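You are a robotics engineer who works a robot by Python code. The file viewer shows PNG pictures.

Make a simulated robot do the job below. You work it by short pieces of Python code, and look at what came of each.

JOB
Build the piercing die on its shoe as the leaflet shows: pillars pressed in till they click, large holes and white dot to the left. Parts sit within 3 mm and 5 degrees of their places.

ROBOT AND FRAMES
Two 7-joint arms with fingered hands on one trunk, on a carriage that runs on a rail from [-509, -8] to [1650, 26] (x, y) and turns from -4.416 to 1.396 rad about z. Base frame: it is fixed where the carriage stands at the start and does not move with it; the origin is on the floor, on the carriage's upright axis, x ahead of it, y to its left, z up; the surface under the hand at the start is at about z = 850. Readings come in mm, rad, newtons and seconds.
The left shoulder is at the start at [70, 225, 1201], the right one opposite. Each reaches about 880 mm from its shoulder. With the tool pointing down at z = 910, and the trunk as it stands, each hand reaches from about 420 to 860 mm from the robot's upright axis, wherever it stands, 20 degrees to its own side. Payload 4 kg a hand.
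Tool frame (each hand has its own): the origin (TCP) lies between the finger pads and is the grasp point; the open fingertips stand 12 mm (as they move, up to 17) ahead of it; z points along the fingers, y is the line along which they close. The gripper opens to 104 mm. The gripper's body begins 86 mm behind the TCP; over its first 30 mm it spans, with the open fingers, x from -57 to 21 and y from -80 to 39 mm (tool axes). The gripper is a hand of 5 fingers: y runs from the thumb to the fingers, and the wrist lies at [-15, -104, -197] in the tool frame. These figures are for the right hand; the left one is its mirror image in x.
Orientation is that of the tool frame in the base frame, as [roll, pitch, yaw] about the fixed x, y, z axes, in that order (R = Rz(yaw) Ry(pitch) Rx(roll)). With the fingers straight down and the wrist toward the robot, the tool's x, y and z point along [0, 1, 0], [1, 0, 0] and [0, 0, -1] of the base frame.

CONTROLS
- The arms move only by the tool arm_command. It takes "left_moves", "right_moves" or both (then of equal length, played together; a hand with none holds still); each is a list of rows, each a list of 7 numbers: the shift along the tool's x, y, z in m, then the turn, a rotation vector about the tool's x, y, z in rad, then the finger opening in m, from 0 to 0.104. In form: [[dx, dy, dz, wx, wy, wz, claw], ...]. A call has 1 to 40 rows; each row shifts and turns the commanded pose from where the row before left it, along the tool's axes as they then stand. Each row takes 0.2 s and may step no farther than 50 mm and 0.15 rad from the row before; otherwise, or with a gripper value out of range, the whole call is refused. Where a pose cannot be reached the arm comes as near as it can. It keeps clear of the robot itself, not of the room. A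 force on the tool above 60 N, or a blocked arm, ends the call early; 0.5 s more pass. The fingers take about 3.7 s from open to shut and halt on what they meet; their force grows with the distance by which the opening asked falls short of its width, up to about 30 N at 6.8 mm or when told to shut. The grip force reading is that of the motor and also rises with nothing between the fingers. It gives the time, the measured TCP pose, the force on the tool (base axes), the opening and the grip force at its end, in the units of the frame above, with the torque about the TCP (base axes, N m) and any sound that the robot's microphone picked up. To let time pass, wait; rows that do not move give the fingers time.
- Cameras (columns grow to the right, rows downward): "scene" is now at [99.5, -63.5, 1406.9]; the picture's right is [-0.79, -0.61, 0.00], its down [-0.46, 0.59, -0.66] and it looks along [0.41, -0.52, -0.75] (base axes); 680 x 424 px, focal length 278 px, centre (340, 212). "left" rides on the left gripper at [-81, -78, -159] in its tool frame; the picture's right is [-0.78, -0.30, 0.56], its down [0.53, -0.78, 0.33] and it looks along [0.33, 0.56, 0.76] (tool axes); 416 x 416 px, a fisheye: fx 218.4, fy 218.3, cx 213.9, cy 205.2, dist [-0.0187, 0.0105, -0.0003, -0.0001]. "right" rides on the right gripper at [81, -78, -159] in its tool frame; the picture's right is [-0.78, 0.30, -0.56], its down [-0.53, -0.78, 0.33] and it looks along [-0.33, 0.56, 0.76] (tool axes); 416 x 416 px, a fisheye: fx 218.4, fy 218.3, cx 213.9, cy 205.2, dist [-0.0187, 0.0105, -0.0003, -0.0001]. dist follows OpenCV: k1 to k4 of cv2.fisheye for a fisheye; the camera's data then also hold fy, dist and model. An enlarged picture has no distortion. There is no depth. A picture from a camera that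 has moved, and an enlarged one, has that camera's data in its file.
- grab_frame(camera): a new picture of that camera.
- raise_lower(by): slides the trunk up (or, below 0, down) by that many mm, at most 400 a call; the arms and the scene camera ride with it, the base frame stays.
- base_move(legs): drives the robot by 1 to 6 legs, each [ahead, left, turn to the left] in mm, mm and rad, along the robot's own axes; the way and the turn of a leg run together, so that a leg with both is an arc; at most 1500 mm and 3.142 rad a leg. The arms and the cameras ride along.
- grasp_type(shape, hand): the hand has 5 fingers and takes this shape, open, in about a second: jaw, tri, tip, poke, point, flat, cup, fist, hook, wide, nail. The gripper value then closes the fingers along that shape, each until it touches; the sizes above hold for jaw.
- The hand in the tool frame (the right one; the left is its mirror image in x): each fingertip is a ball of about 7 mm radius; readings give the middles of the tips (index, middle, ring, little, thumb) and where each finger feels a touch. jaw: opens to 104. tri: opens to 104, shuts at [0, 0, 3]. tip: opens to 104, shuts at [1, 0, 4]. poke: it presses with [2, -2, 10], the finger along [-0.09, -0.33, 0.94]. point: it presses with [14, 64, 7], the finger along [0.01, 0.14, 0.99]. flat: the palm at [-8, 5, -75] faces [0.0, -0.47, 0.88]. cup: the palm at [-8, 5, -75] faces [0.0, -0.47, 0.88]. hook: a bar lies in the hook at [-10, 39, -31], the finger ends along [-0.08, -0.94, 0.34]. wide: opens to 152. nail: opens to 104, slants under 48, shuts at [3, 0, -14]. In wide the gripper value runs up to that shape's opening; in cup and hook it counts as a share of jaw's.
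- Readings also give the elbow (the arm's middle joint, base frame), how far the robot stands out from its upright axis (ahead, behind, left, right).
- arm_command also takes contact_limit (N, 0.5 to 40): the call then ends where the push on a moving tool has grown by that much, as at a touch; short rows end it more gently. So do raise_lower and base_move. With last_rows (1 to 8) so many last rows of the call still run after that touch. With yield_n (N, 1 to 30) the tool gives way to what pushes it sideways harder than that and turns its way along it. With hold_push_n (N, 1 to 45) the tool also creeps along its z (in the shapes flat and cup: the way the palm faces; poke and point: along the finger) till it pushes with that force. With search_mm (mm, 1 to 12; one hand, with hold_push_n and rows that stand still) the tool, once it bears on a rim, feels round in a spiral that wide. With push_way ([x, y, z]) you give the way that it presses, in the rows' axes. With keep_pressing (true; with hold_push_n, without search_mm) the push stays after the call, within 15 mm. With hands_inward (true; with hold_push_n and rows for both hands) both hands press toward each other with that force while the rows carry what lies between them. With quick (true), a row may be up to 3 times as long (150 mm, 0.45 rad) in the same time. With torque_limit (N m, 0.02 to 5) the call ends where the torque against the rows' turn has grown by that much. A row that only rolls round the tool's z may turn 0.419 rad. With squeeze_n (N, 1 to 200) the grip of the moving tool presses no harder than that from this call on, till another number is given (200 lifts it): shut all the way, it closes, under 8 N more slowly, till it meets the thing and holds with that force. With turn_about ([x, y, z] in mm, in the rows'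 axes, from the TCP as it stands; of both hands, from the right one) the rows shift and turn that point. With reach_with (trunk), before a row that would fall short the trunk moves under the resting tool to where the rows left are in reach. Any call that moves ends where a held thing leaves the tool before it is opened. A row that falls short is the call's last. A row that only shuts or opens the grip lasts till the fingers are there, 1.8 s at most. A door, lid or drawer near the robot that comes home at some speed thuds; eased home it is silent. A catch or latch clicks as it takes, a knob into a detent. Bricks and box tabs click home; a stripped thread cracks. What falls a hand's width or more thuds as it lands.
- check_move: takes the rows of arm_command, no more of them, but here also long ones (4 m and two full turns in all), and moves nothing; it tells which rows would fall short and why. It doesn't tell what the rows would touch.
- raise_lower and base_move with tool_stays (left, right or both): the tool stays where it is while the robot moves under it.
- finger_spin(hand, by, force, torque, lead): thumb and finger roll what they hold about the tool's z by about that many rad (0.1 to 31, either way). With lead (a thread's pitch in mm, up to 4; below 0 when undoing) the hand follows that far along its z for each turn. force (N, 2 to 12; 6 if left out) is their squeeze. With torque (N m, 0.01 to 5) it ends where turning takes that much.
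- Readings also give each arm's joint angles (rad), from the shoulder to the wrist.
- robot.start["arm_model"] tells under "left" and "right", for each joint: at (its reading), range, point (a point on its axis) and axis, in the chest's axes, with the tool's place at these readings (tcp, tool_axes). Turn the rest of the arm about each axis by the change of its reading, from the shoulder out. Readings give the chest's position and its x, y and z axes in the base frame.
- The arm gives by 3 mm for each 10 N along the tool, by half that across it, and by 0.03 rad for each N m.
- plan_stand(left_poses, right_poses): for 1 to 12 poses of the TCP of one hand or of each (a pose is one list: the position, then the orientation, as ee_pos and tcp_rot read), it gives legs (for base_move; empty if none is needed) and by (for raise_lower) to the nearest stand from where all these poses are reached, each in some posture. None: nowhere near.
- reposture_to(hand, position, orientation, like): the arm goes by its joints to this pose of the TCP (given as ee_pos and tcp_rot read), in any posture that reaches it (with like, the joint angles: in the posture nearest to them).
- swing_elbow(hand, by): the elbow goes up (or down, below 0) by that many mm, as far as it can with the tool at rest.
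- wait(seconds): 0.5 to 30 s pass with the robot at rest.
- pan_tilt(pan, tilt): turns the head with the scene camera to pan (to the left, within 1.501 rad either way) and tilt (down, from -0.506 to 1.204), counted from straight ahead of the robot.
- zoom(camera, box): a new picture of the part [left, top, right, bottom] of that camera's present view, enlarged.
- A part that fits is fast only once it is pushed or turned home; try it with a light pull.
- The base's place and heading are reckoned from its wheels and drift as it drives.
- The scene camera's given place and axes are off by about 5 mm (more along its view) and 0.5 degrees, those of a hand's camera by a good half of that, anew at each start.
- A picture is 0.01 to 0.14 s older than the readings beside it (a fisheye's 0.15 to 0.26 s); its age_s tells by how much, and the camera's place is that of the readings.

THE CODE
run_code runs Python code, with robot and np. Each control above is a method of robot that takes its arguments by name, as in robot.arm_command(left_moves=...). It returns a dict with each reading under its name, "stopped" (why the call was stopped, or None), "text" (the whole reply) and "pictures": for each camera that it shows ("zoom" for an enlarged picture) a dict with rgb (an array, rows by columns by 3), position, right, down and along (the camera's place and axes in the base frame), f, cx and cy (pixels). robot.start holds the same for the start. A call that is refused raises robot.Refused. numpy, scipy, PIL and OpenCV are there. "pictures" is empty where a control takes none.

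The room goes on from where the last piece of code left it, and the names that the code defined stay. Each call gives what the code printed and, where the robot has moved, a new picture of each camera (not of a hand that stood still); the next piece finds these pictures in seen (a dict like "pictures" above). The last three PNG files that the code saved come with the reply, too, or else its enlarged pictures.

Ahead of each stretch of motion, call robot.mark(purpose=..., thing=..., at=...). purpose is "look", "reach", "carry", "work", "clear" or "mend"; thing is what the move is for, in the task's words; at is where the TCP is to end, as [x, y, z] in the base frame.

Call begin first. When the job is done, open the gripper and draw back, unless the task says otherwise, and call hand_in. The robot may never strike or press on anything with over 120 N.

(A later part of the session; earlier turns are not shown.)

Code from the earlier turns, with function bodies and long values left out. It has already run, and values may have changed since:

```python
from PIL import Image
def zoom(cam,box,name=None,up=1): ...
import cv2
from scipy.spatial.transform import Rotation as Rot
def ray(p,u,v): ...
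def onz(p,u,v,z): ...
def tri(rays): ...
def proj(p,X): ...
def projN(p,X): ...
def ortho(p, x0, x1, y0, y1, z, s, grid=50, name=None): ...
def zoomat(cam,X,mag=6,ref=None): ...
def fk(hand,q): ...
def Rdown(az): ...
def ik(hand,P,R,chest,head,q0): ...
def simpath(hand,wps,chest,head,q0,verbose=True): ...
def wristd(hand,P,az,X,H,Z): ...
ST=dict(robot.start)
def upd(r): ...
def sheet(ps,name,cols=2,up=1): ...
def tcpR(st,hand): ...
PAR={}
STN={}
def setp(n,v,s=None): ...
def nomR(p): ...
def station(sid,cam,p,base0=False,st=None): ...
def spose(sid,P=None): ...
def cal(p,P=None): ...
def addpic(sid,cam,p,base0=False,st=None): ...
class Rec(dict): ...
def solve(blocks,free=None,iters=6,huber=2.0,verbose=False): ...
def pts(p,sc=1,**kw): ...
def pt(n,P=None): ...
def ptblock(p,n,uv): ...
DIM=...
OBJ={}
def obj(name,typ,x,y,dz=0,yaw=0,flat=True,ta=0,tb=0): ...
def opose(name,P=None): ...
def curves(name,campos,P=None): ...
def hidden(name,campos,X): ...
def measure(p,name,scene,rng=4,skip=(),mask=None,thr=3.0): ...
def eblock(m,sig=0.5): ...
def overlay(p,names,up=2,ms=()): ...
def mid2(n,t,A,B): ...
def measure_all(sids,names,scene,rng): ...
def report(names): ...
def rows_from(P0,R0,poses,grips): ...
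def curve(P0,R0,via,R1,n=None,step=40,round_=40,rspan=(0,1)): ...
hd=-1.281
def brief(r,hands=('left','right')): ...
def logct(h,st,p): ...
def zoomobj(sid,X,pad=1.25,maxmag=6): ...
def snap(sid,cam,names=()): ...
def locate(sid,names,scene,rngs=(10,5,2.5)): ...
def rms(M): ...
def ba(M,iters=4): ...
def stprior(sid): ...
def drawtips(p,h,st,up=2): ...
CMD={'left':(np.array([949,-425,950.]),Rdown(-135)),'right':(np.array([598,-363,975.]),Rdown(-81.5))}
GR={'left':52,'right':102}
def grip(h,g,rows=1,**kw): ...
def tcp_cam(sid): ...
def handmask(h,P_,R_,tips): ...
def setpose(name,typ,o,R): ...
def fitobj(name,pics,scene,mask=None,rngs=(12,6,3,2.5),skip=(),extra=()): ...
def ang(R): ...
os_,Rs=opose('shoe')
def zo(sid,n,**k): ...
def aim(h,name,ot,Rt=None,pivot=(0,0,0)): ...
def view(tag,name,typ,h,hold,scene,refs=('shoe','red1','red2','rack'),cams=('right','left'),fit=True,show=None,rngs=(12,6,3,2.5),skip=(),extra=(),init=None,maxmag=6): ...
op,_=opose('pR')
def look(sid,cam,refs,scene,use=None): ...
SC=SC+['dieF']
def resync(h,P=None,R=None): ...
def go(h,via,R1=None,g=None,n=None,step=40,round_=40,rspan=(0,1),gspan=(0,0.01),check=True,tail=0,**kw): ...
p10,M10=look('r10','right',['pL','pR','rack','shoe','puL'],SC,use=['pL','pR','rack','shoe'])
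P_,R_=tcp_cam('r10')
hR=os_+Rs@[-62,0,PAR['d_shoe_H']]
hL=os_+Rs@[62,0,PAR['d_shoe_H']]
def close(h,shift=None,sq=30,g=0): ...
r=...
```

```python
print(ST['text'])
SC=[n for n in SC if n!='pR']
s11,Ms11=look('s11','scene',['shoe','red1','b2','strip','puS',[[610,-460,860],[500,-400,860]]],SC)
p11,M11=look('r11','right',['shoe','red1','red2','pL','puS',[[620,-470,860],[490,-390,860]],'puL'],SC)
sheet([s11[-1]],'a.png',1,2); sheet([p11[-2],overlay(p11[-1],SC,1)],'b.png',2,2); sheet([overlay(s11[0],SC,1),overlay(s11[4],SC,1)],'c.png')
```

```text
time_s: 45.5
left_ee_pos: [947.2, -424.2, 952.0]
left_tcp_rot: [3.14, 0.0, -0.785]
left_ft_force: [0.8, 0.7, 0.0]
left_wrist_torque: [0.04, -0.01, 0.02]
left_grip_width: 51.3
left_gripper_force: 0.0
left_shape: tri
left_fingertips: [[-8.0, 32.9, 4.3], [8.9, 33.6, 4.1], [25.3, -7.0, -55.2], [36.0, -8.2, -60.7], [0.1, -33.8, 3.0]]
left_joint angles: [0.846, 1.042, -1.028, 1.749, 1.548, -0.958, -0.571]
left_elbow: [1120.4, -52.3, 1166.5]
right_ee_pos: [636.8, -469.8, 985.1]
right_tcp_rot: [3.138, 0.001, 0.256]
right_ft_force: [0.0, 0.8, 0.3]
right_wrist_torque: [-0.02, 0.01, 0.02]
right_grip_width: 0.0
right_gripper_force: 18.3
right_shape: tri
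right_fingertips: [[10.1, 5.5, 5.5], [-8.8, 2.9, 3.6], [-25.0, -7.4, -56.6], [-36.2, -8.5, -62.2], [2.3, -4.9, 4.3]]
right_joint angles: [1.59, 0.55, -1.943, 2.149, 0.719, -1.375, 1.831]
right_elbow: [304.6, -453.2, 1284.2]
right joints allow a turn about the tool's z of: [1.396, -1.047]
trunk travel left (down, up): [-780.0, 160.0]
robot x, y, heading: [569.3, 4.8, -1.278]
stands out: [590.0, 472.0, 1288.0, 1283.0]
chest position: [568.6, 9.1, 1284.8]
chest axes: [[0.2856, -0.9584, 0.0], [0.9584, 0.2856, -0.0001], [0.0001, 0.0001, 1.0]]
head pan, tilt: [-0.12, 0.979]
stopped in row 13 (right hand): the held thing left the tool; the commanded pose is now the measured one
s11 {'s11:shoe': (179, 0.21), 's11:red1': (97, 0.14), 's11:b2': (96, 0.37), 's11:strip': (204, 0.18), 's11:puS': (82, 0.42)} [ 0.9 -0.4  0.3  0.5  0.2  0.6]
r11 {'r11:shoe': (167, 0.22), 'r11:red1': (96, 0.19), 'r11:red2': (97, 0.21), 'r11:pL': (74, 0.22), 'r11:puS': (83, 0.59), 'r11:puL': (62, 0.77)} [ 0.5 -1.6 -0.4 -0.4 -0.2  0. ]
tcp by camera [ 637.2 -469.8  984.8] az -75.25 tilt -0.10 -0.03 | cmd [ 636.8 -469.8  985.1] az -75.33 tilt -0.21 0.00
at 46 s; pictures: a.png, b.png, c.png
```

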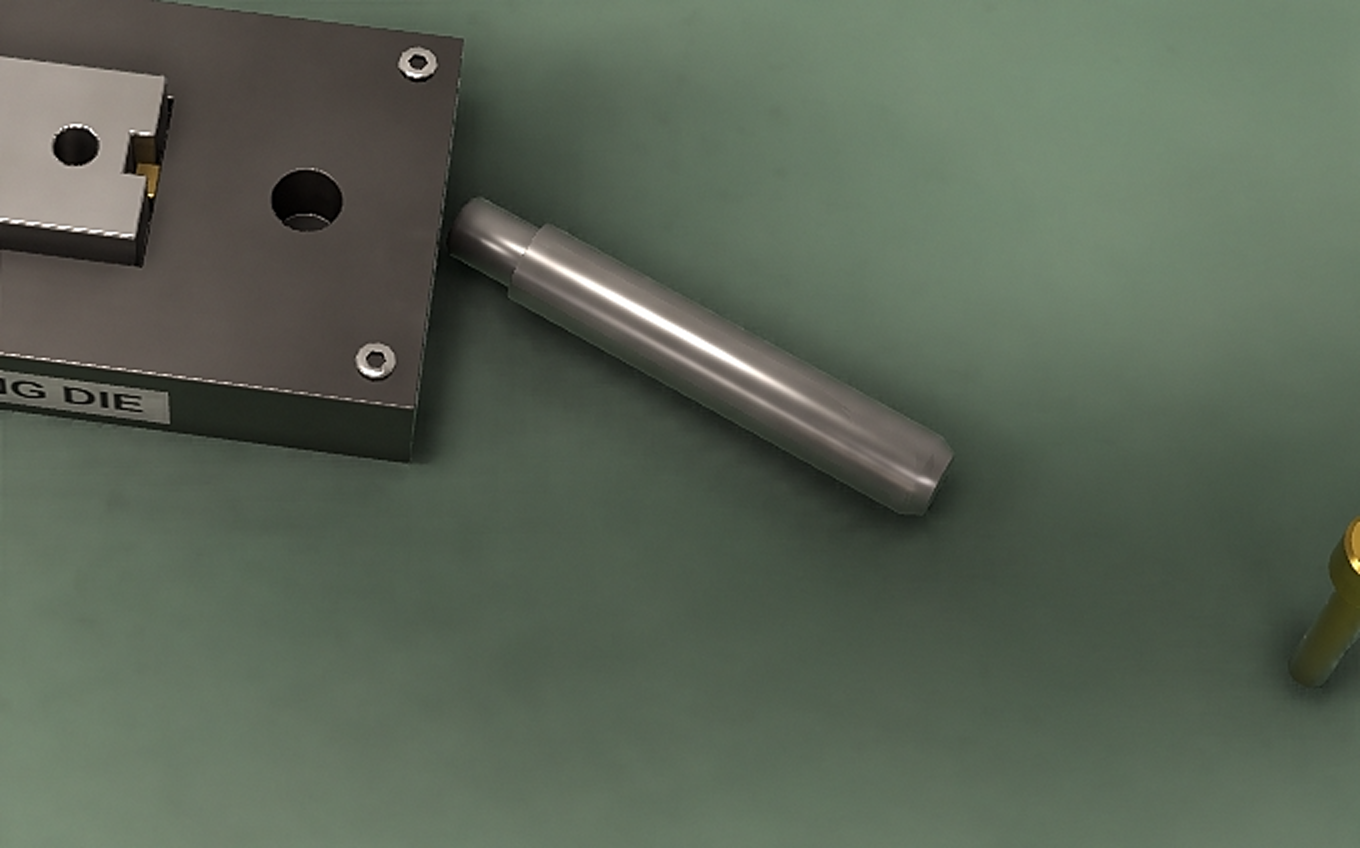

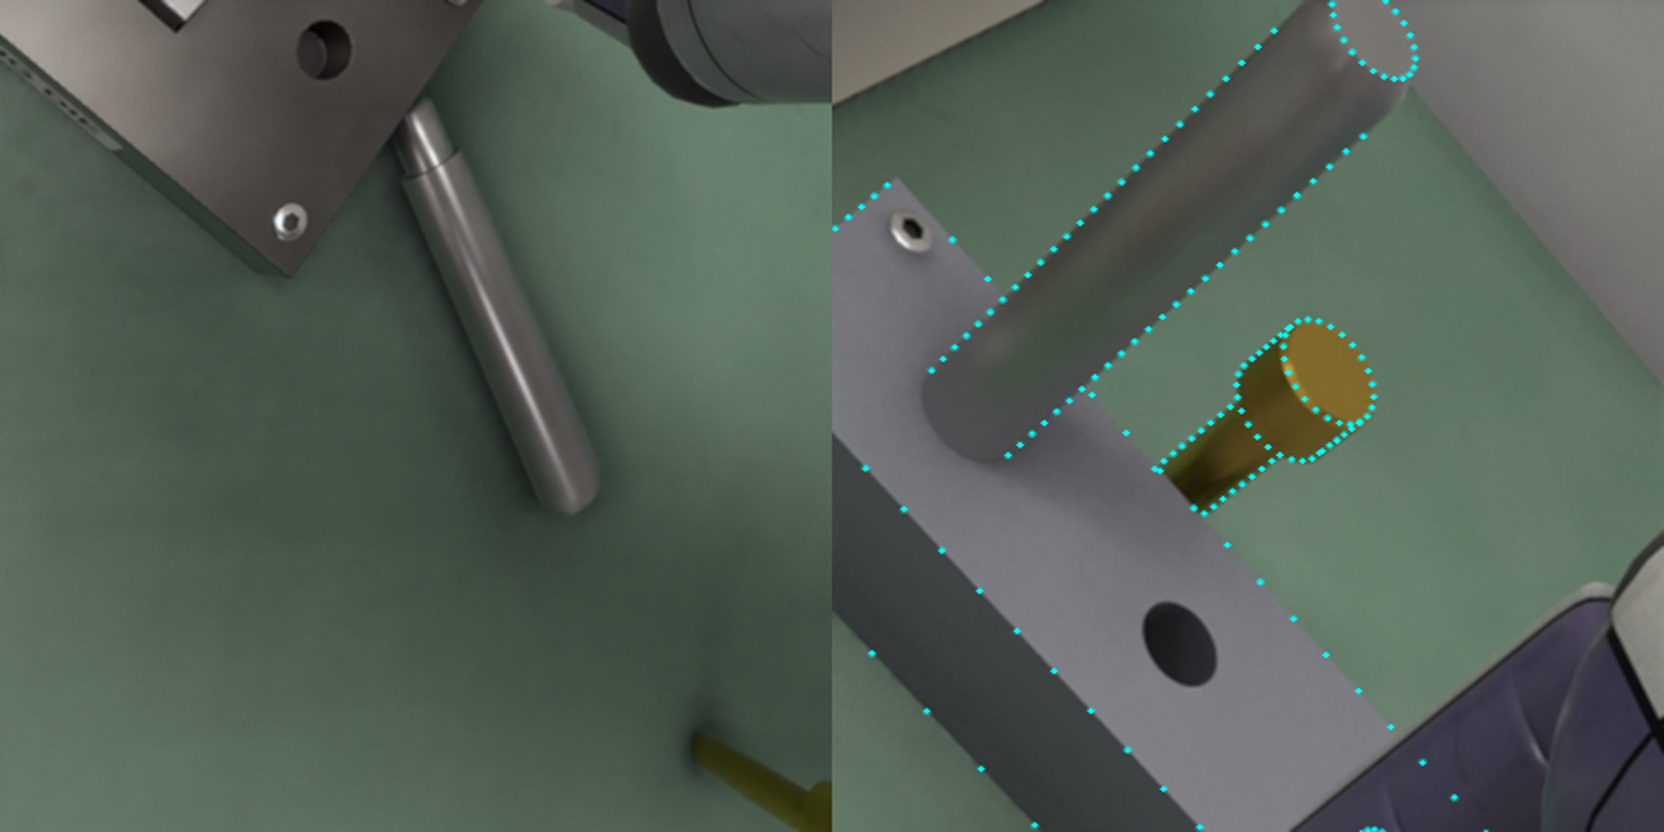

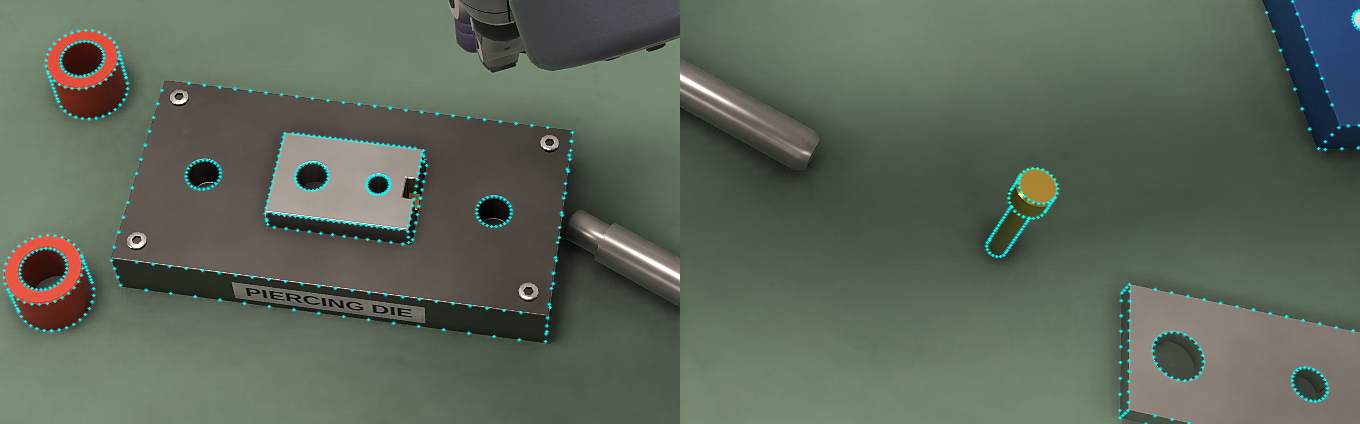

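```python
DIM['pin']=dict(D=17.9,H=96,dt=14.05,ch=5,ds=14,hs=16,db=11)
for k,v in DIM['pin'].items(): setp(f'd_pin_{k}',v,2)
_curves,_hidden=curves,hidden
def curves(name,campos,P=None):
    if OBJ[name]!='pin': return _curves(name,campos,P)
    P=P or PAR; D={k:P[f'd_pin_{k}'] for k in DIM['pin']}; o,R=opose(name,P); c=R.T@(campos-o); out=[]
    def line(tag,A,B,n): s=np.linspace(0.04,0.96,n)[:,None]; out.append((tag,np.array(A,float)*(1-s)+np.array(B,float)*s))
    def circ(tag,z,d,n=24): a=np.arange(n)*2*np.pi/n; out.append((tag,np.stack([d/2*np.cos(a),d/2*np.sin(a),np.full(n,z)],1)))
    def sil(tag,d,z0,z1,n):
        a0=np.arctan2(c[1],c[0]); da=np.arccos(min(1,d/2/np.hypot(c[0],c[1])))
        for s in (1,-1): a=a0+s*da; line(tag,[d/2*np.cos(a),d/2*np.sin(a),z0],[d/2*np.cos(a),d/2*np.sin(a),z1],n)
    sil('sil',D['D'],0,D['H']-D['ch'],30); circ('top',D['H'],D['dt']); circ('sh',0,D['D']); sil('spig',D['ds'],-D['hs']+2.5,0,10); circ('bot',-D['hs'],D['db'])
    return [(tag,X@R.T+o) for tag,X in out]
def hidden(name,campos,X):
    if OBJ[name]!='pin': return _hidden(name,campos,X)
    D={k:PAR[f'd_pin_{k}'] for k in DIM['pin']}; o,R=opose(name); c=R.T@(campos-o); Y=(X-o)@R
    d=c-Y; d/=np.linalg.norm(d,axis=1)[:,None]; s=np.r_[np.arange(0.5,12,0.5),np.arange(12,220,2.)]
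    Q=Y[:,None,:]+d[:,None,:]*s[None,:,None]; z=Q[...,2]; r=np.hypot(Q[...,0],Q[...,1]); e=0.15
    rad=np.interp(z,[-D['hs'],-D['hs']+2,0.1,0.11,D['H']-D['ch'],D['H']],[D['db']/2,D['ds']/2,D['ds']/2,D['D']/2,D['D']/2,D['dt']/2])
    return ((r<rad-e)&(z>-D['hs']+e)&(z<D['H']-e)).any(1)
def setpose(name,typ,o,R):
    z=R[:,2]; ax=np.cross([0,0,1.],z); an=np.arctan2(np.linalg.norm(ax),z[2]); rv=ax/(np.linalg.norm(ax)+1e-12)*an
    Rz=Rot.from_rotvec(-rv).as_matrix()@R
    obj(name,typ,o[0],o[1],o[2]-PAR['zt'],np.degrees(np.arctan2(Rz[1,0],Rz[0,0])),False,*np.degrees(rv[:2]))
q=cal(s11[-1]); A=onz(q,527/2,261/2,PAR['zt']+9); B=onz(q,937/2,484/2,PAR['zt']+9); u=(B-A)/np.linalg.norm(B-A); print(A.round(1),B.round(1),np.linalg.norm(B-A))
setpose('fall','pin',A,np.stack([np.cross([0,0,1],u),[0,0,1],u],1))
pp=[s11[-1],p11[-2]]
fitobj('fall',pp,SC,rngs=(6,3,2.5),extra=('d_pin_ds','d_pin_hs')); print(PAR['d_pin_ds'],PAR['d_pin_hs'])
sheet([overlay(pp[0],['fall'],2)],'a.png',1)
of,Rf=opose('fall'); u=Rf[:,2]; print('axis',u.round(3),np.degrees(np.arctan2(-u[1],-u[0])))
def Rside(azz):
    a=np.radians(azz); z=np.array([np.cos(a),np.sin(a),0]); x=np.array([0,0,-1.]); return np.stack([x,np.cross(z,x),z],1)
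azg=np.degrees(np.arctan2(-u[1],-u[0]))-90; Gf=of+u*47; ch=np.array(ST['chest position'])
for azz in (-120,-140,-160):
    print(azz); simpath('left',[('over',(Gf[0],Gf[1],950),azg),('grip',(Gf[0],Gf[1],863),azg),('lift',(Gf[0],Gf[1],950),azg),('up',(hR[0],hR[1],975),Rside(azz)),('in',(hR[0],hR[1],923),Rside(azz))],ch,hd,ST['left_joint angles'])
```

```text
[ 589.5 -461.9  860.2] [ 501.4 -423.8  860.2] 96.03114353170133
fall [ 589.3 -461.5  861.2] yaw -113.37 tilt -35.61 -83.57
  sd [0.11, 0.19, 0.41, 0.01, 0.15, 0.41] {'s11:fall': (127, 0.22), 'r11:fall': (119, 0.31)}
13.994546946103858 16.501315784456867
axis [-0.92   0.392 -0.015] -23.0787801453883
-120
over       err   0.0 margin 0.50 q [ 1.02  0.12 -1.47  1.83  0.52 -1.34  0.97] elbow [ 907. -266. 1109.]
grip       err   0.0 margin 0.52 q [ 0.87  0.12 -1.54  1.68  0.37 -1.18  0.95] elbow [ 900. -237. 1067.]
lift       err   0.0 margin 0.52 q [ 1.07  0.12 -1.52  1.83  0.54 -1.32  1.01] elbow [ 910. -273. 1121.]
up         err   0.0 margin 0.05 q [-0.19  0.02 -0.75  1.82 -1.53 -0.58  2.96] elbow [785.  51. 948.]
in         err  21.4 margin 0.00 q [-0.2   0.   -0.71  1.74 -1.57 -0.53  3.  ] elbow [777.  55. 949.]
-140
over       err   0.0 margin 0.50 q [ 1.02  0.12 -1.47  1.83  0.52 -1.34  0.97] elbow [ 907. -266. 1109.]
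grip       err   0.0 margin 0.52 q [ 0.87  0.12 -1.54  1.68  0.37 -1.18  0.95] elbow [ 900. -237. 1067.]
lift       err   0.0 margin 0.52 q [ 1.07  0.12 -1.52  1.83  0.54 -1.32  1.01] elbow [ 910. -273. 1121.]
up         err   0.0 margin 0.46 q [-0.2   0.05 -0.53  1.87 -0.18 -0.1   1.69] elbow [798.  58. 948.]
in         err   0.0 margin 0.44 q [-0.2   0.04 -0.51  1.7  -0.11  0.06  1.61] elbow [793.  57. 948.]
-160
over       err   0.0 margin 0.50 q [ 1.02  0.12 -1.47  1.83  0.52 -1.34  0.97] elbow [ 907. -266. 1109.]
grip       err   0.0 margin 0.52 q [ 0.87  0.12 -1.54  1.68  0.37 -1.18  0.95] elbow [ 900. -237. 1067.]
lift       err   0.0 margin 0.52 q [ 1.07  0.12 -1.52  1.83  0.54 -1.32  1.01] elbow [ 910. -273. 1121.]
up         err   0.0 margin 0.56 q [ 0.18  0.45 -0.86  1.8   0.55  0.01  1.45] elbow [954. -22. 980.]
in         err   0.0 margin 0.85 q [ 0.22  0.45 -0.96  1.63  0.55  0.18  1.46] elbow [954. -31. 981.]
at 46 s; pictures: a.png
```

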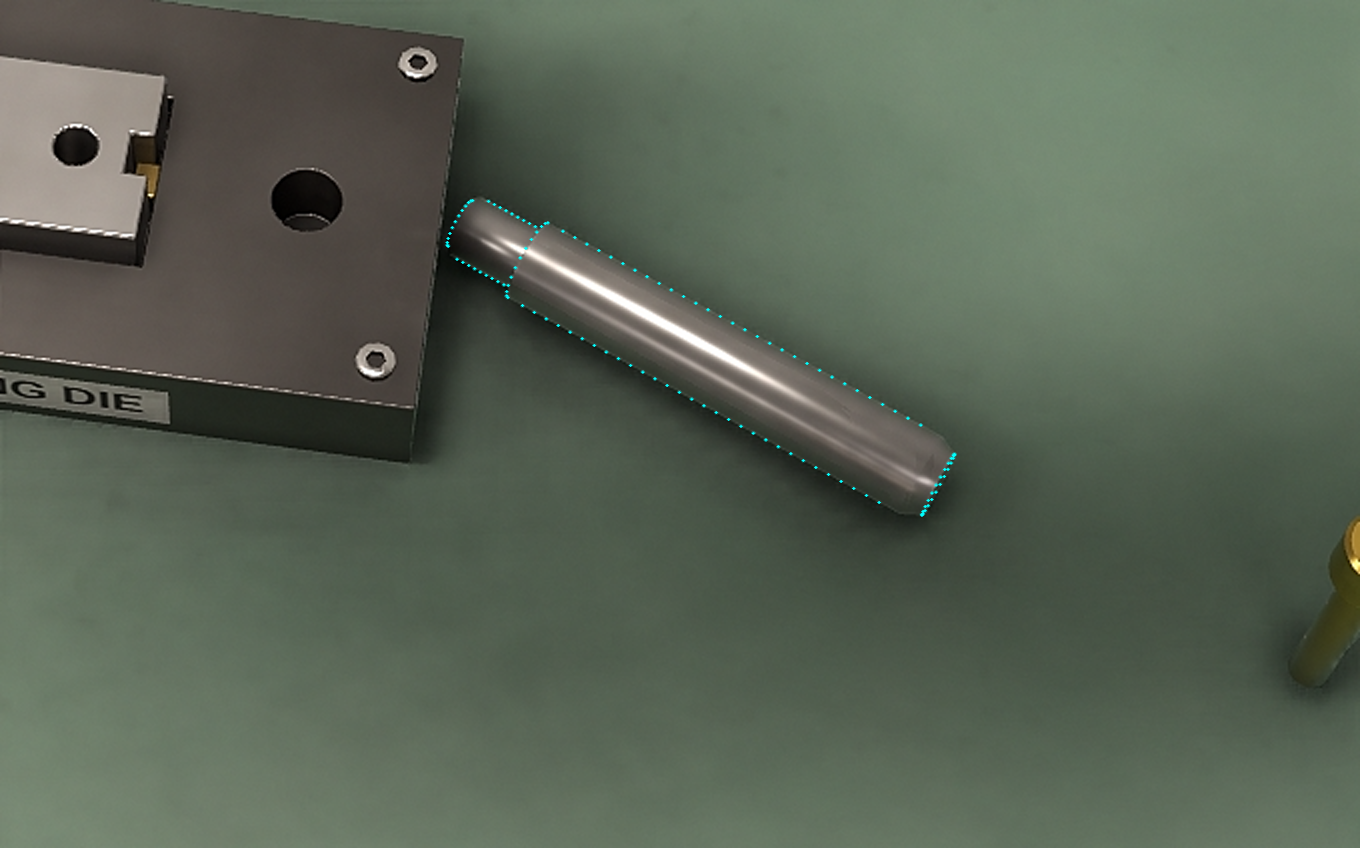

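```python
def go2(L,Rr_,tail=0,**kw):
    """L, Rr_: dict(via,R1,g,step,round_,rspan,gspan,delay) for the left and the right hand, played together"""
    C={}
    for h,d in (('left',L),('right',Rr_)):
        P0,R0=CMD[h]; C[h]=[(P0,R0)]*d.get('delay',0)+curve(P0,R0,d['via'],d.get('R1',R0),d.get('n'),d.get('step',40),d.get('round_',40),d.get('rspan',(0,1)))
    n=max(len(c_) for c_ in C.values())+tail; mv={}
    for h,d in (('left',L),('right',Rr_)):
        C[h]+=[C[h][-1]]*(n-len(C[h])); g=d.get('g',GR[h])
        mv[h+'_moves']=rows_from(*CMD[h],C[h],np.interp(np.arange(1,n+1)/n,d.get('gspan',(0,0.01)),[GR[h],g]))
    t_=robot.check_move(**mv)['text']
    if 'would fall short' in t_: print(t_); raise RuntimeError('falls short')
    r=upd(robot.arm_command(**mv,**kw))
    for h,d in (('left',L),('right',Rr_)):
        GR[h]=d.get('g',GR[h]); CMD[h]=tcpR(r,h) if r['stopped'] else C[h][-1]
    brief(r); return r
uh=np.array([u[0],u[1],0]); uh/=np.linalg.norm(uh); Gf=np.array([589.4,-461.7,865.5])+uh*61; print(Gf,azg)
robot.mark(purpose='mend',thing='pillar',at=[float(v) for v in Gf])
go2(dict(via=[(Gf[0],Gf[1],945),Gf],R1=Rdown(azg),g=36,round_=40,rspan=(0,0.8),delay=1),dict(via=[(570,-610,1005)],R1=Rdown(-30),g=38),tail=3)
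p12,M12=look('l12','left',['shoe','rack','puS','black','fall'],SC,use=['shoe','rack','puS','black'])
P_,R_=tcp_cam('l12'); print('pillar axis in tool',(R_.T@(np.array([589.4,-461.7,860.2])+uh*61-P_)).round(1),(R_.T@uh).round(3),ST['left_fingertips'])
sheet([drawtips(p12[-1],'left',ST,2),overlay(p12[-1],['fall','shoe'],2)],'a.png')
```

```text
[ 533.28202894 -437.78821789  865.5       ] -113.0787801453883
t 50.4 stopped: None
  left [531.8, -435.4, 867.7] [3.138, -0.002, -0.405] F [0.8, -0.2, 0.2] T [-0.02, 0.0, 0.0] w 34.3 g 0.0 q [0.721, 0.079, -1.389, 1.691, 0.272, -1.258, 0.806]
  right [568.7, -609.4, 1004.6] [3.138, 0.002, 1.05] F [-0.6, -0.6, 0.2] T [0.01, 0.02, 0.02] w 36.9 g 0.0 q [1.787, 0.813, -2.126, 1.7, 1.599, -0.515, 0.115]
  > left_mean force : [0.23, -0.18, -0.34]
  > right_mean force : [0.01, 0.57, 0.08]
  > left joints allow a turn about the tool's z of : [2.269, -0.698]
  > right joints allow a turn about the tool's z of : [0.0, 0.0]
l12 {'l12:shoe': (133, 0.46), 'l12:rack': (113, 0.24), 'l12:puS': (63, 0.55), 'l12:black': (201, 0.12)} [-0.6  1.  -0.7  0.4 -1.4 -0.8]
tcp by camera [ 532.  -435.7  867.4] az -113.15 tilt -0.13 -0.03 | cmd [ 533.3 -437.8  865.5] az -113.08 tilt 0.00 -0.00
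pillar axis in tool [2.  1.4 7.2] [-1.     0.001 -0.001] [[-8.6, 26.1, 3.6], [9.4, 25.5, 3.8], [25.3, -7.0, -55.2], [35.4, -8.3, -61.8], [0.3, -25.6, 2.8]]
at 50 s; pictures: scene, right, left, a.png
```

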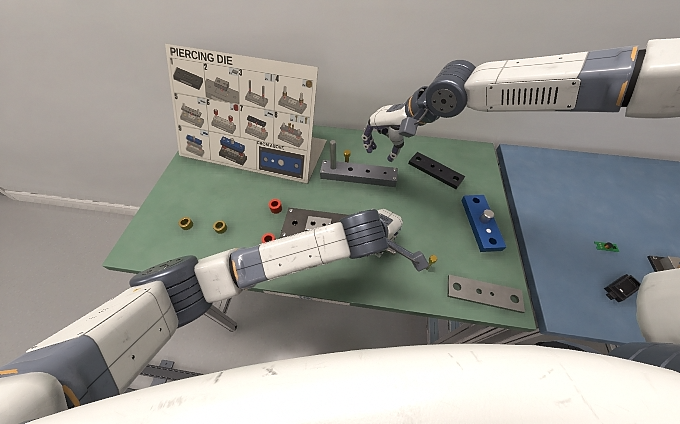

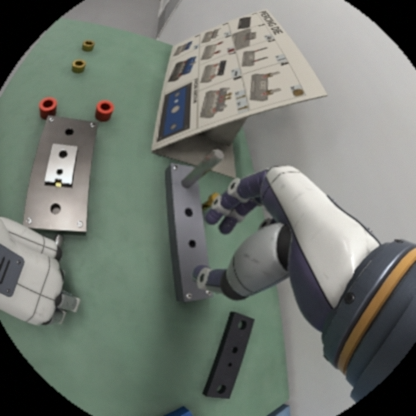

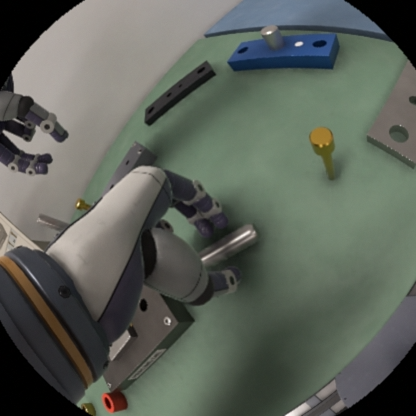

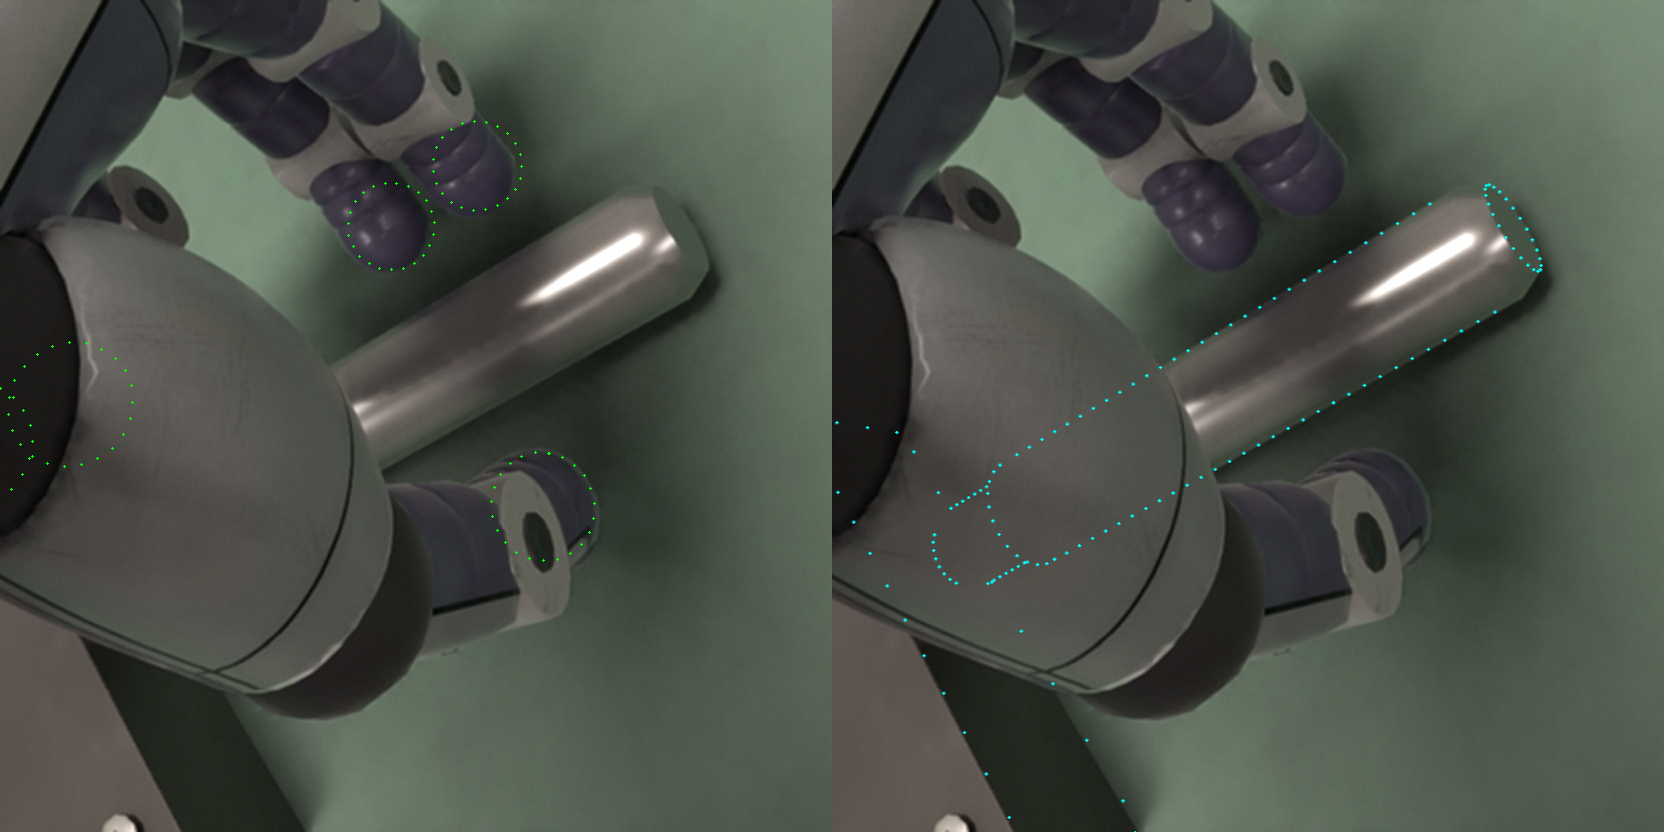

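```python
r=close('left',(3,1.2,4.6),12)
P0,R0=CMD['left']
if r['left_gripper_force']>5:
    r=go('left',[P0+[-2,1,15]],n=3,tail=3); print(r['left_fingertips'])
    P0,R0=CMD['left']
    for azz in (-125,-135,-145):
        c_=curve(P0,R0,[P0+[0,0,75],(hR[0]-30,hR[1],985),(hR[0],hR[1],966)],Rside(azz),rspan=(0.1,0.9),round_=30)
        print(azz,len(c_),robot.check_move(left_moves=rows_from(P0,R0,c_,[0]*len(c_)))['text'])
```

```text
t 52.2 stopped: None
  left [533.7, -439.5, 865.1] [3.14, -0.002, -0.405] F [0.6, 0.9, 0.9] T [0.01, -0.04, 0.0] w 12.8 g 11.9 q [0.719, 0.082, -1.388, 1.681, 0.274, -1.243, 0.801]
  > left_touch : [[-8.8, 8.7, 4.8], [9.0, 9.9, 5.6], None, None, [-0.2, -9.1, 3.9]]
  > left joints allow a turn about the tool's z of : [2.269, -0.698]
  tips [[-8.1, 12.6, 4.1], [8.7, 14.1, 4.1], [0.0, -13.6, 2.7]]
t 53.6 stopped: None
  left [533.1, -439.8, 879.0] [3.138, -0.002, -0.405] F [-0.6, -0.1, -1.5] T [0.04, 0.06, 0.01] w 12.1 g 12.4 q [0.733, 0.075, -1.374, 1.705, 0.29, -1.281, 0.798]
  > left_mean force : [0.02, 0.23, -2.1]
  > left_touch : [[-8.1, 8.7, 5.2], [8.9, 8.2, 4.3], None, None, [0.5, -8.4, 3.6]]
  > right_mean force : [0.41, 0.02, -0.19]
  > left joints allow a turn about the tool's z of : [2.094, -0.698]
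[[-8.1, 12.6, 4.1], [9.0, 13.8, 2.8], [25.4, -5.0, -64.8], [36.9, -6.7, -69.9], [0.0, -13.6, 2.7]]
-125 24 every row is in reach
left fingertips at the last pose, as now bent (base frame): [[645.0, -470.0, 976.0], [645.0, -469.0, 959.0], [669.0, -403.0, 943.0], [671.0, -398.0, 931.0], [623.0, -453.0, 968.0]]
-135 23 every row is in reach
left fingertips at the last pose, as now bent (base frame): [[642.0, -471.0, 976.0], [643.0, -470.0, 959.0], [679.0, -409.0, 943.0], [681.0, -405.0, 931.0], [624.0, -451.0, 968.0]]
-145 22 every row is in reach
left fingertips at the last pose, as now bent (base frame): [[640.0, -472.0, 976.0], [641.0, -471.0, 959.0], [687.0, -418.0, 943.0], [690.0, -414.0, 931.0], [626.0, -449.0, 968.0]]
at 54 s; pictures: scene, left
```

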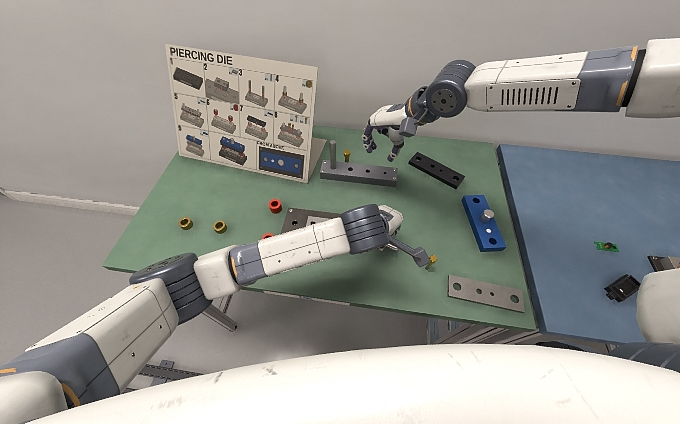

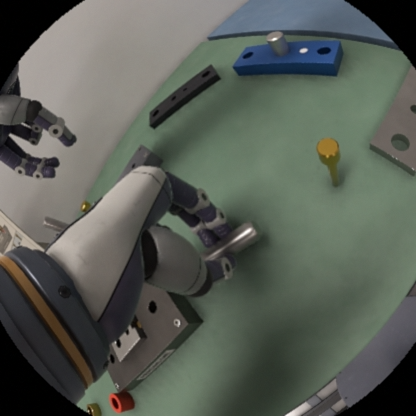

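```python
p13,M13=look('l13','left',['shoe','rack','puS','black'],SC)
P_,R_=tcp_cam('l13')
setpose('f13','pin',P_+R_@[60,0,3],np.stack([R_[:,1],-R_[:,2],-R_[:,0]],1))
pp=[zo('l13','f13')]; fitobj('f13',pp,SC,handmask('left',P_,R_,ST['left_fingertips']))
o,R=opose('f13'); hold=(R_.T@(o-P_),R_.T@R); print(hold[0].round(1),hold[1][:,2].round(3))
robot.mark(purpose='mend',thing='pillar',at=[float(hR[0]),float(hR[1]),945])
P0,R0=CMD['left']; Rt=Rside(-132); E=np.array([hR[0],hR[1],964])-Rt@[0,0,3]
r=go('left',[P0+[0,0,75],E+[-30,0,18],E],Rt,rspan=(0.1,0.9),round_=30,tail=3); print(r['left_elbow'])
```

```text
l13 {'l13:shoe': (141, 0.34), 'l13:rack': (99, 0.32), 'l13:puS': (69, 0.5), 'l13:black': (202, 0.14)} [-0.8  0.3 -1.3  1.4  0.6  0.2]
tcp by camera [ 532.4 -438.6  878.4] az -113.14 tilt -0.16 -0.03 | cmd [ 533.6 -439.1  875.9] az -113.08 tilt 0.00 -0.00
f13 [ 587.6 -460.3  870.8] yaw -113.00 tilt -32.92 -77.97
  sd [0.33, 0.9, 1.56, 0.01, 0.37, 0.77] {'l13:f13': (44, 0.18)}
[59.2 -1.8  7.7] [-0.995  0.005 -0.095]
t 59.6 stopped: None
  left [640.4, -456.9, 965.2] [2.346, 1.566, 0.041] F [1.3, 0.6, -1.6] T [0.02, -0.02, 0.03] w 13.3 g 11.9 q [-0.267, -0.016, -0.539, 1.85, -1.339, -0.147, 2.754]
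  > left_mean force : [0.11, -0.09, -1.98]
  > left_touch : [[-9.3, 8.3, 5.5], [9.2, 8.9, 3.9], None, None, [-0.8, -8.3, 4.4]]
  > right_mean force : [0.3, -0.15, 0.05]
  > left joints allow a turn about the tool's z of : [0.0, -2.618]
[767.7, 74.0, 950.6]
at 60 s; pictures: scene, left, 269_zoom.png, 270_zoom.png, 271_zoom.png
```

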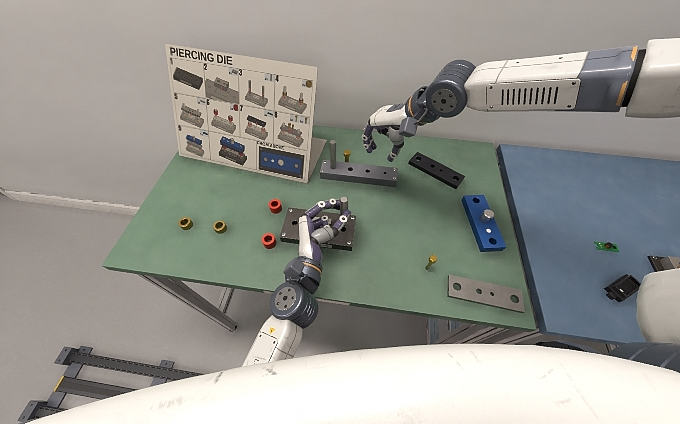

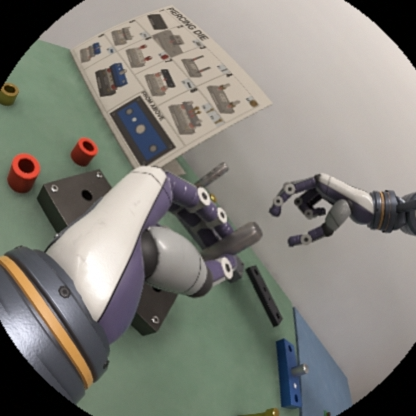

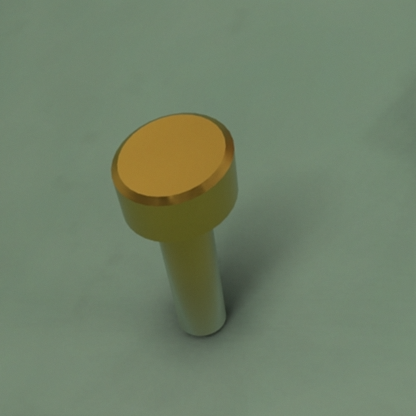

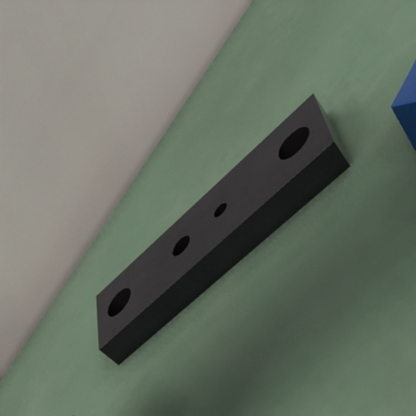

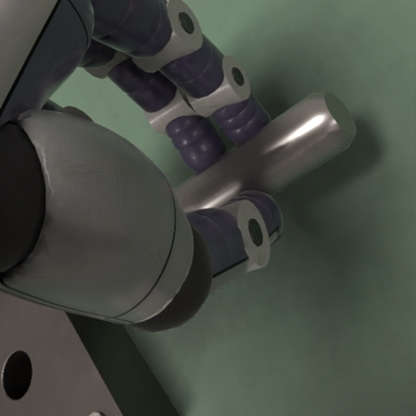

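```python
def multi(tag,name,typ,h,hold,refs,scene,show=('shoe',),rngs=(14,8,4,2.5),skip=(),init=None,extrapts=None,up=1.5,extra=()):
    for cam,rf in refs.items(): look(cam[0]+tag,cam,rf,scene)
    if h in refs: P_,R_=tcp_cam(h[0]+tag)
    else: P_,R_=tcpR(ST,h)
    setpose(name,typ,*(init or (P_+R_@hold[0],R_@hold[1])))
    pp=[]
    for cam in refs:
        sid=cam[0]+tag; X=np.concatenate([x for _,x in curves(name,STN[sid]['pos'])])
        if extrapts is not None: X=np.concatenate([X,np.atleast_2d(extrapts)])
        pp.append(zoomobj(sid,X))
    hm=handmask(h,P_,R_,ST[h+'_fingertips'])
    fitobj(name,pp,scene,hm,rngs,skip,extra)
    sheet([overlay(p,[name]+list(show),up) for p in pp],'a.png',2)
    o,R=opose(name); hh=(R_.T@(o-P_),R_.T@R); print('in hand',hh[0].round(1),hh[1][:,2].round(3)); return hh,pp
hold0=(np.array([59.5,-1,4]),np.array([[0,0,-1.],[1,0,0],[0,-1,0]]))
hold,pp=multi('14','f14','pin','left',hold0,{'right':['rack','red2','black','pL','b2'],'scene':['rack','red1','strip','b2'],'left':['red1','red2','black','blue','b2']},SC,extrapts=hR+np.array([[9,9,0],[-9,-9,0]]))
print(hR)
```

```text
r14 {'r14:rack': (133, 0.15), 'r14:red2': (97, 0.22), 'r14:black': (194, 0.13), 'r14:pL': (73, 0.16), 'r14:b2': (97, 0.35)} [0.9 2.2 0.1 0.7 1.4 0.7]
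tcp by camera [ 570.1 -609.5 1003.9] az -29.74 tilt -0.19 -0.01 | cmd [ 570. -610. 1005.] az -30.00 tilt -0.00 -0.00
s14 {'s14:rack': (141, 0.1), 's14:red1': (97, 0.17), 's14:strip': (204, 0.19), 's14:b2': (97, 0.31)} [ 0.8 -0.   0.2  0.2  0.1  0.6]
l14 {'l14:red1': (96, 0.34), 'l14:red2': (97, 0.27), 'l14:black': (193, 0.1), 'l14:blue': (191, 0.19), 'l14:b2': (94, 0.38)} [-0.2 -1.4  1.3 -0.   1.3 -0.7]
tcp by camera [ 639.1 -458.1  967.3] az -42.08 tilt -42.52 38.40 | cmd [ 638.6 -457.7  964. ] az -42.00 tilt -42.58 38.34
f14 [ 634.9 -464.1  907.7] yaw -42.08 tilt -3.58 1.17
  sd [0.09, 0.08, 0.07, 0.01, 0.06, 0.07] {'r14:f14': (85, 0.19), 's14:f14': (64, 0.18), 'l14:f14': (45, 0.21)}
in hand [59.5  0.8  7.4] [-0.998 -0.025 -0.062]
[ 636.57415973 -459.93447259  875.84830802]
at 60 s; pictures: none, as the robot has not moved
```

View /workdir/runs/start0/a.png

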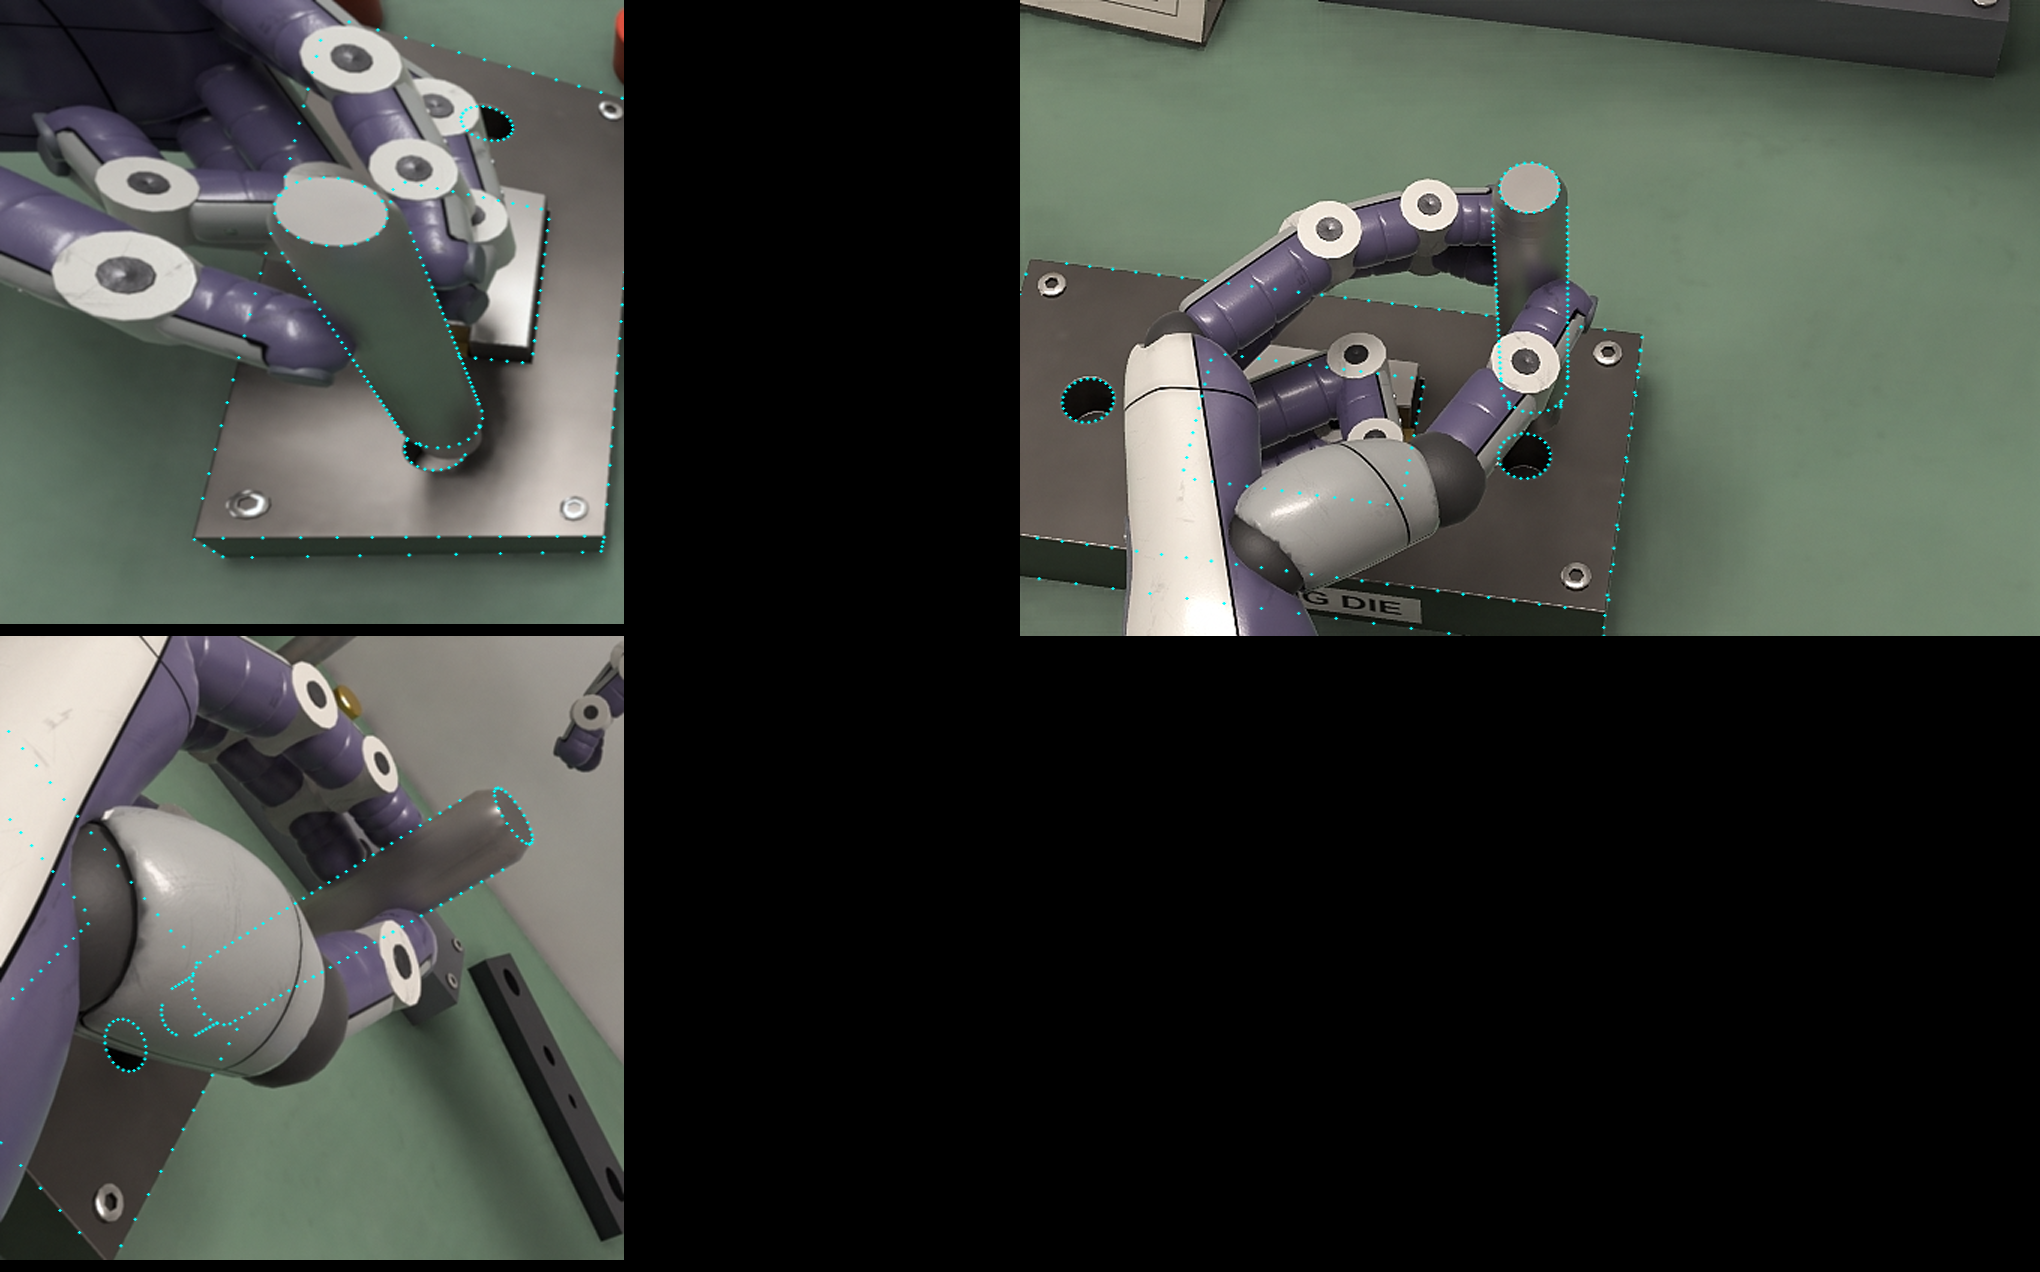

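```python
def sheet(ps,name,cols=2,up=1):
    ims=[p['rgb'] if isinstance(p,dict) else p for p in ps]; rows=[]
    for i in range(0,len(ims),cols):
        rr_=ims[i:i+cols]; h=max(m.shape[0] for m in rr_); rows.append(np.concatenate([np.pad(m,((0,h-m.shape[0]),(0,0),(0,0))) for m in rr_],1))
    w=max(r_.shape[1] for r_ in rows); out=np.concatenate([np.pad(r_,((0,0),(0,w-r_.shape[1]),(0,0))) for r_ in rows],0)
    k=min(up,1700/out.shape[1],1300/out.shape[0])
    if k!=1: out=cv2.resize(out,None,fx=k,fy=k,interpolation=cv2.INTER_CUBIC if k>1 else cv2.INTER_AREA)
    Image.fromarray(out).save(name)
def multi(tag,name,typ,h,hold,refs,scene,show=('shoe',),rngs=(14,8,4,2.5),skip=(),init=None,extrapts=None,extra=()):
    for cam,rf in refs.items():
        sid=cam[0]+tag; snap(sid,cam,rf); Mx=locate(sid,rf,scene); print(sid,'ref px',[v[1] for v in rms(Mx).values()],'dev',np.abs(stprior(sid)(PAR)).max().round(1))
    P_,R_=tcp_cam(h[0]+tag) if h in refs else tcpR(ST,h); print('tcp',P_.round(1),'cmd',CMD[h][0].round(1))
    setpose(name,typ,*(init or (P_+R_@hold[0],R_@hold[1]))); pp=[]
    for cam in refs:
        sid=cam[0]+tag; X=np.concatenate([x for _,x in curves(name,STN[sid]['pos'])])
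        if extrapts is not None: X=np.concatenate([X,np.atleast_2d(extrapts)])
        pp.append(zoomobj(sid,X))
    fitobj(name,pp,scene,handmask(h,P_,R_,ST[h+'_fingertips']),rngs,skip,extra)
    sheet([overlay(p,[name]+list(show),1.5 if len(pp)<3 else 1) for p in pp],'a.png',3)
    o,R=opose(name); hh=(R_.T@(o-P_),R_.T@R); print('in hand',hh[0].round(1),hh[1][:,2].round(3)); return hh,pp
Pa,Ra=aim('left','f14',hR+[0,0,3],None,(0,0,-16.5))
r=go('left',[Pa],Ra,n=3,tail=3)
REF3={'right':['rack','red2','black','pL','b2'],'scene':['rack','red1','strip','b2'],'left':['red1','red2','black','blue','b2']}
hold,pp=multi('15','f15','pin','left',hold,REF3,SC,extrapts=hR+np.array([[9,9,0],[-9,-9,0]]))
o,R=opose('f15'); print('tip - hole',(o+R@[0,0,-16.5]-hR).round(1))
```

```text
t 60.9 stopped: None
  left [637.8, -456.5, 955.2] [-2.768, 1.508, 1.214] F [0.2, 0.0, -2.5] T [0.0, -0.04, -0.01] w 12.3 g 11.8 q [-0.209, 0.073, -0.632, 1.857, -1.152, -0.284, 2.641]
  > left_mean force : [0.29, -0.15, -2.16]
  > left_touch : [[-9.1, 7.9, 4.5], [9.7, 8.1, 4.1], None, None, [-1.1, -8.3, 4.2]]
  > right_mean force : [0.14, -0.21, -0.15]
  > left joints allow a turn about the tool's z of : [0.0, -2.443]
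r15 ref px [0.14, 0.2, 0.15, 0.14, 0.3] dev 2.2
s15 ref px [0.11, 0.18, 0.18, 0.27] dev 0.8
l15 ref px [0.27, 0.3, 0.1, 0.23, 0.38] dev 1.3
tcp [ 638.1 -458.   955. ] cmd [ 639.1 -457.1  952. ]
f15 [ 633.6 -460.1  895.2] yaw -41.98 tilt 0.29 1.42
  sd [0.08, 0.07, 0.06, 0.01, 0.05, 0.06] {'r15:f15': (81, 0.32), 's15:f15': (65, 0.21), 'l15:f15': (44, 0.22)}
in hand [59.4 -0.5  8.2] [-0.997 -0.003 -0.071]
tip - hole [-3.4 -0.1  2.8]
at 61 s; pictures: scene, left, a.png
```

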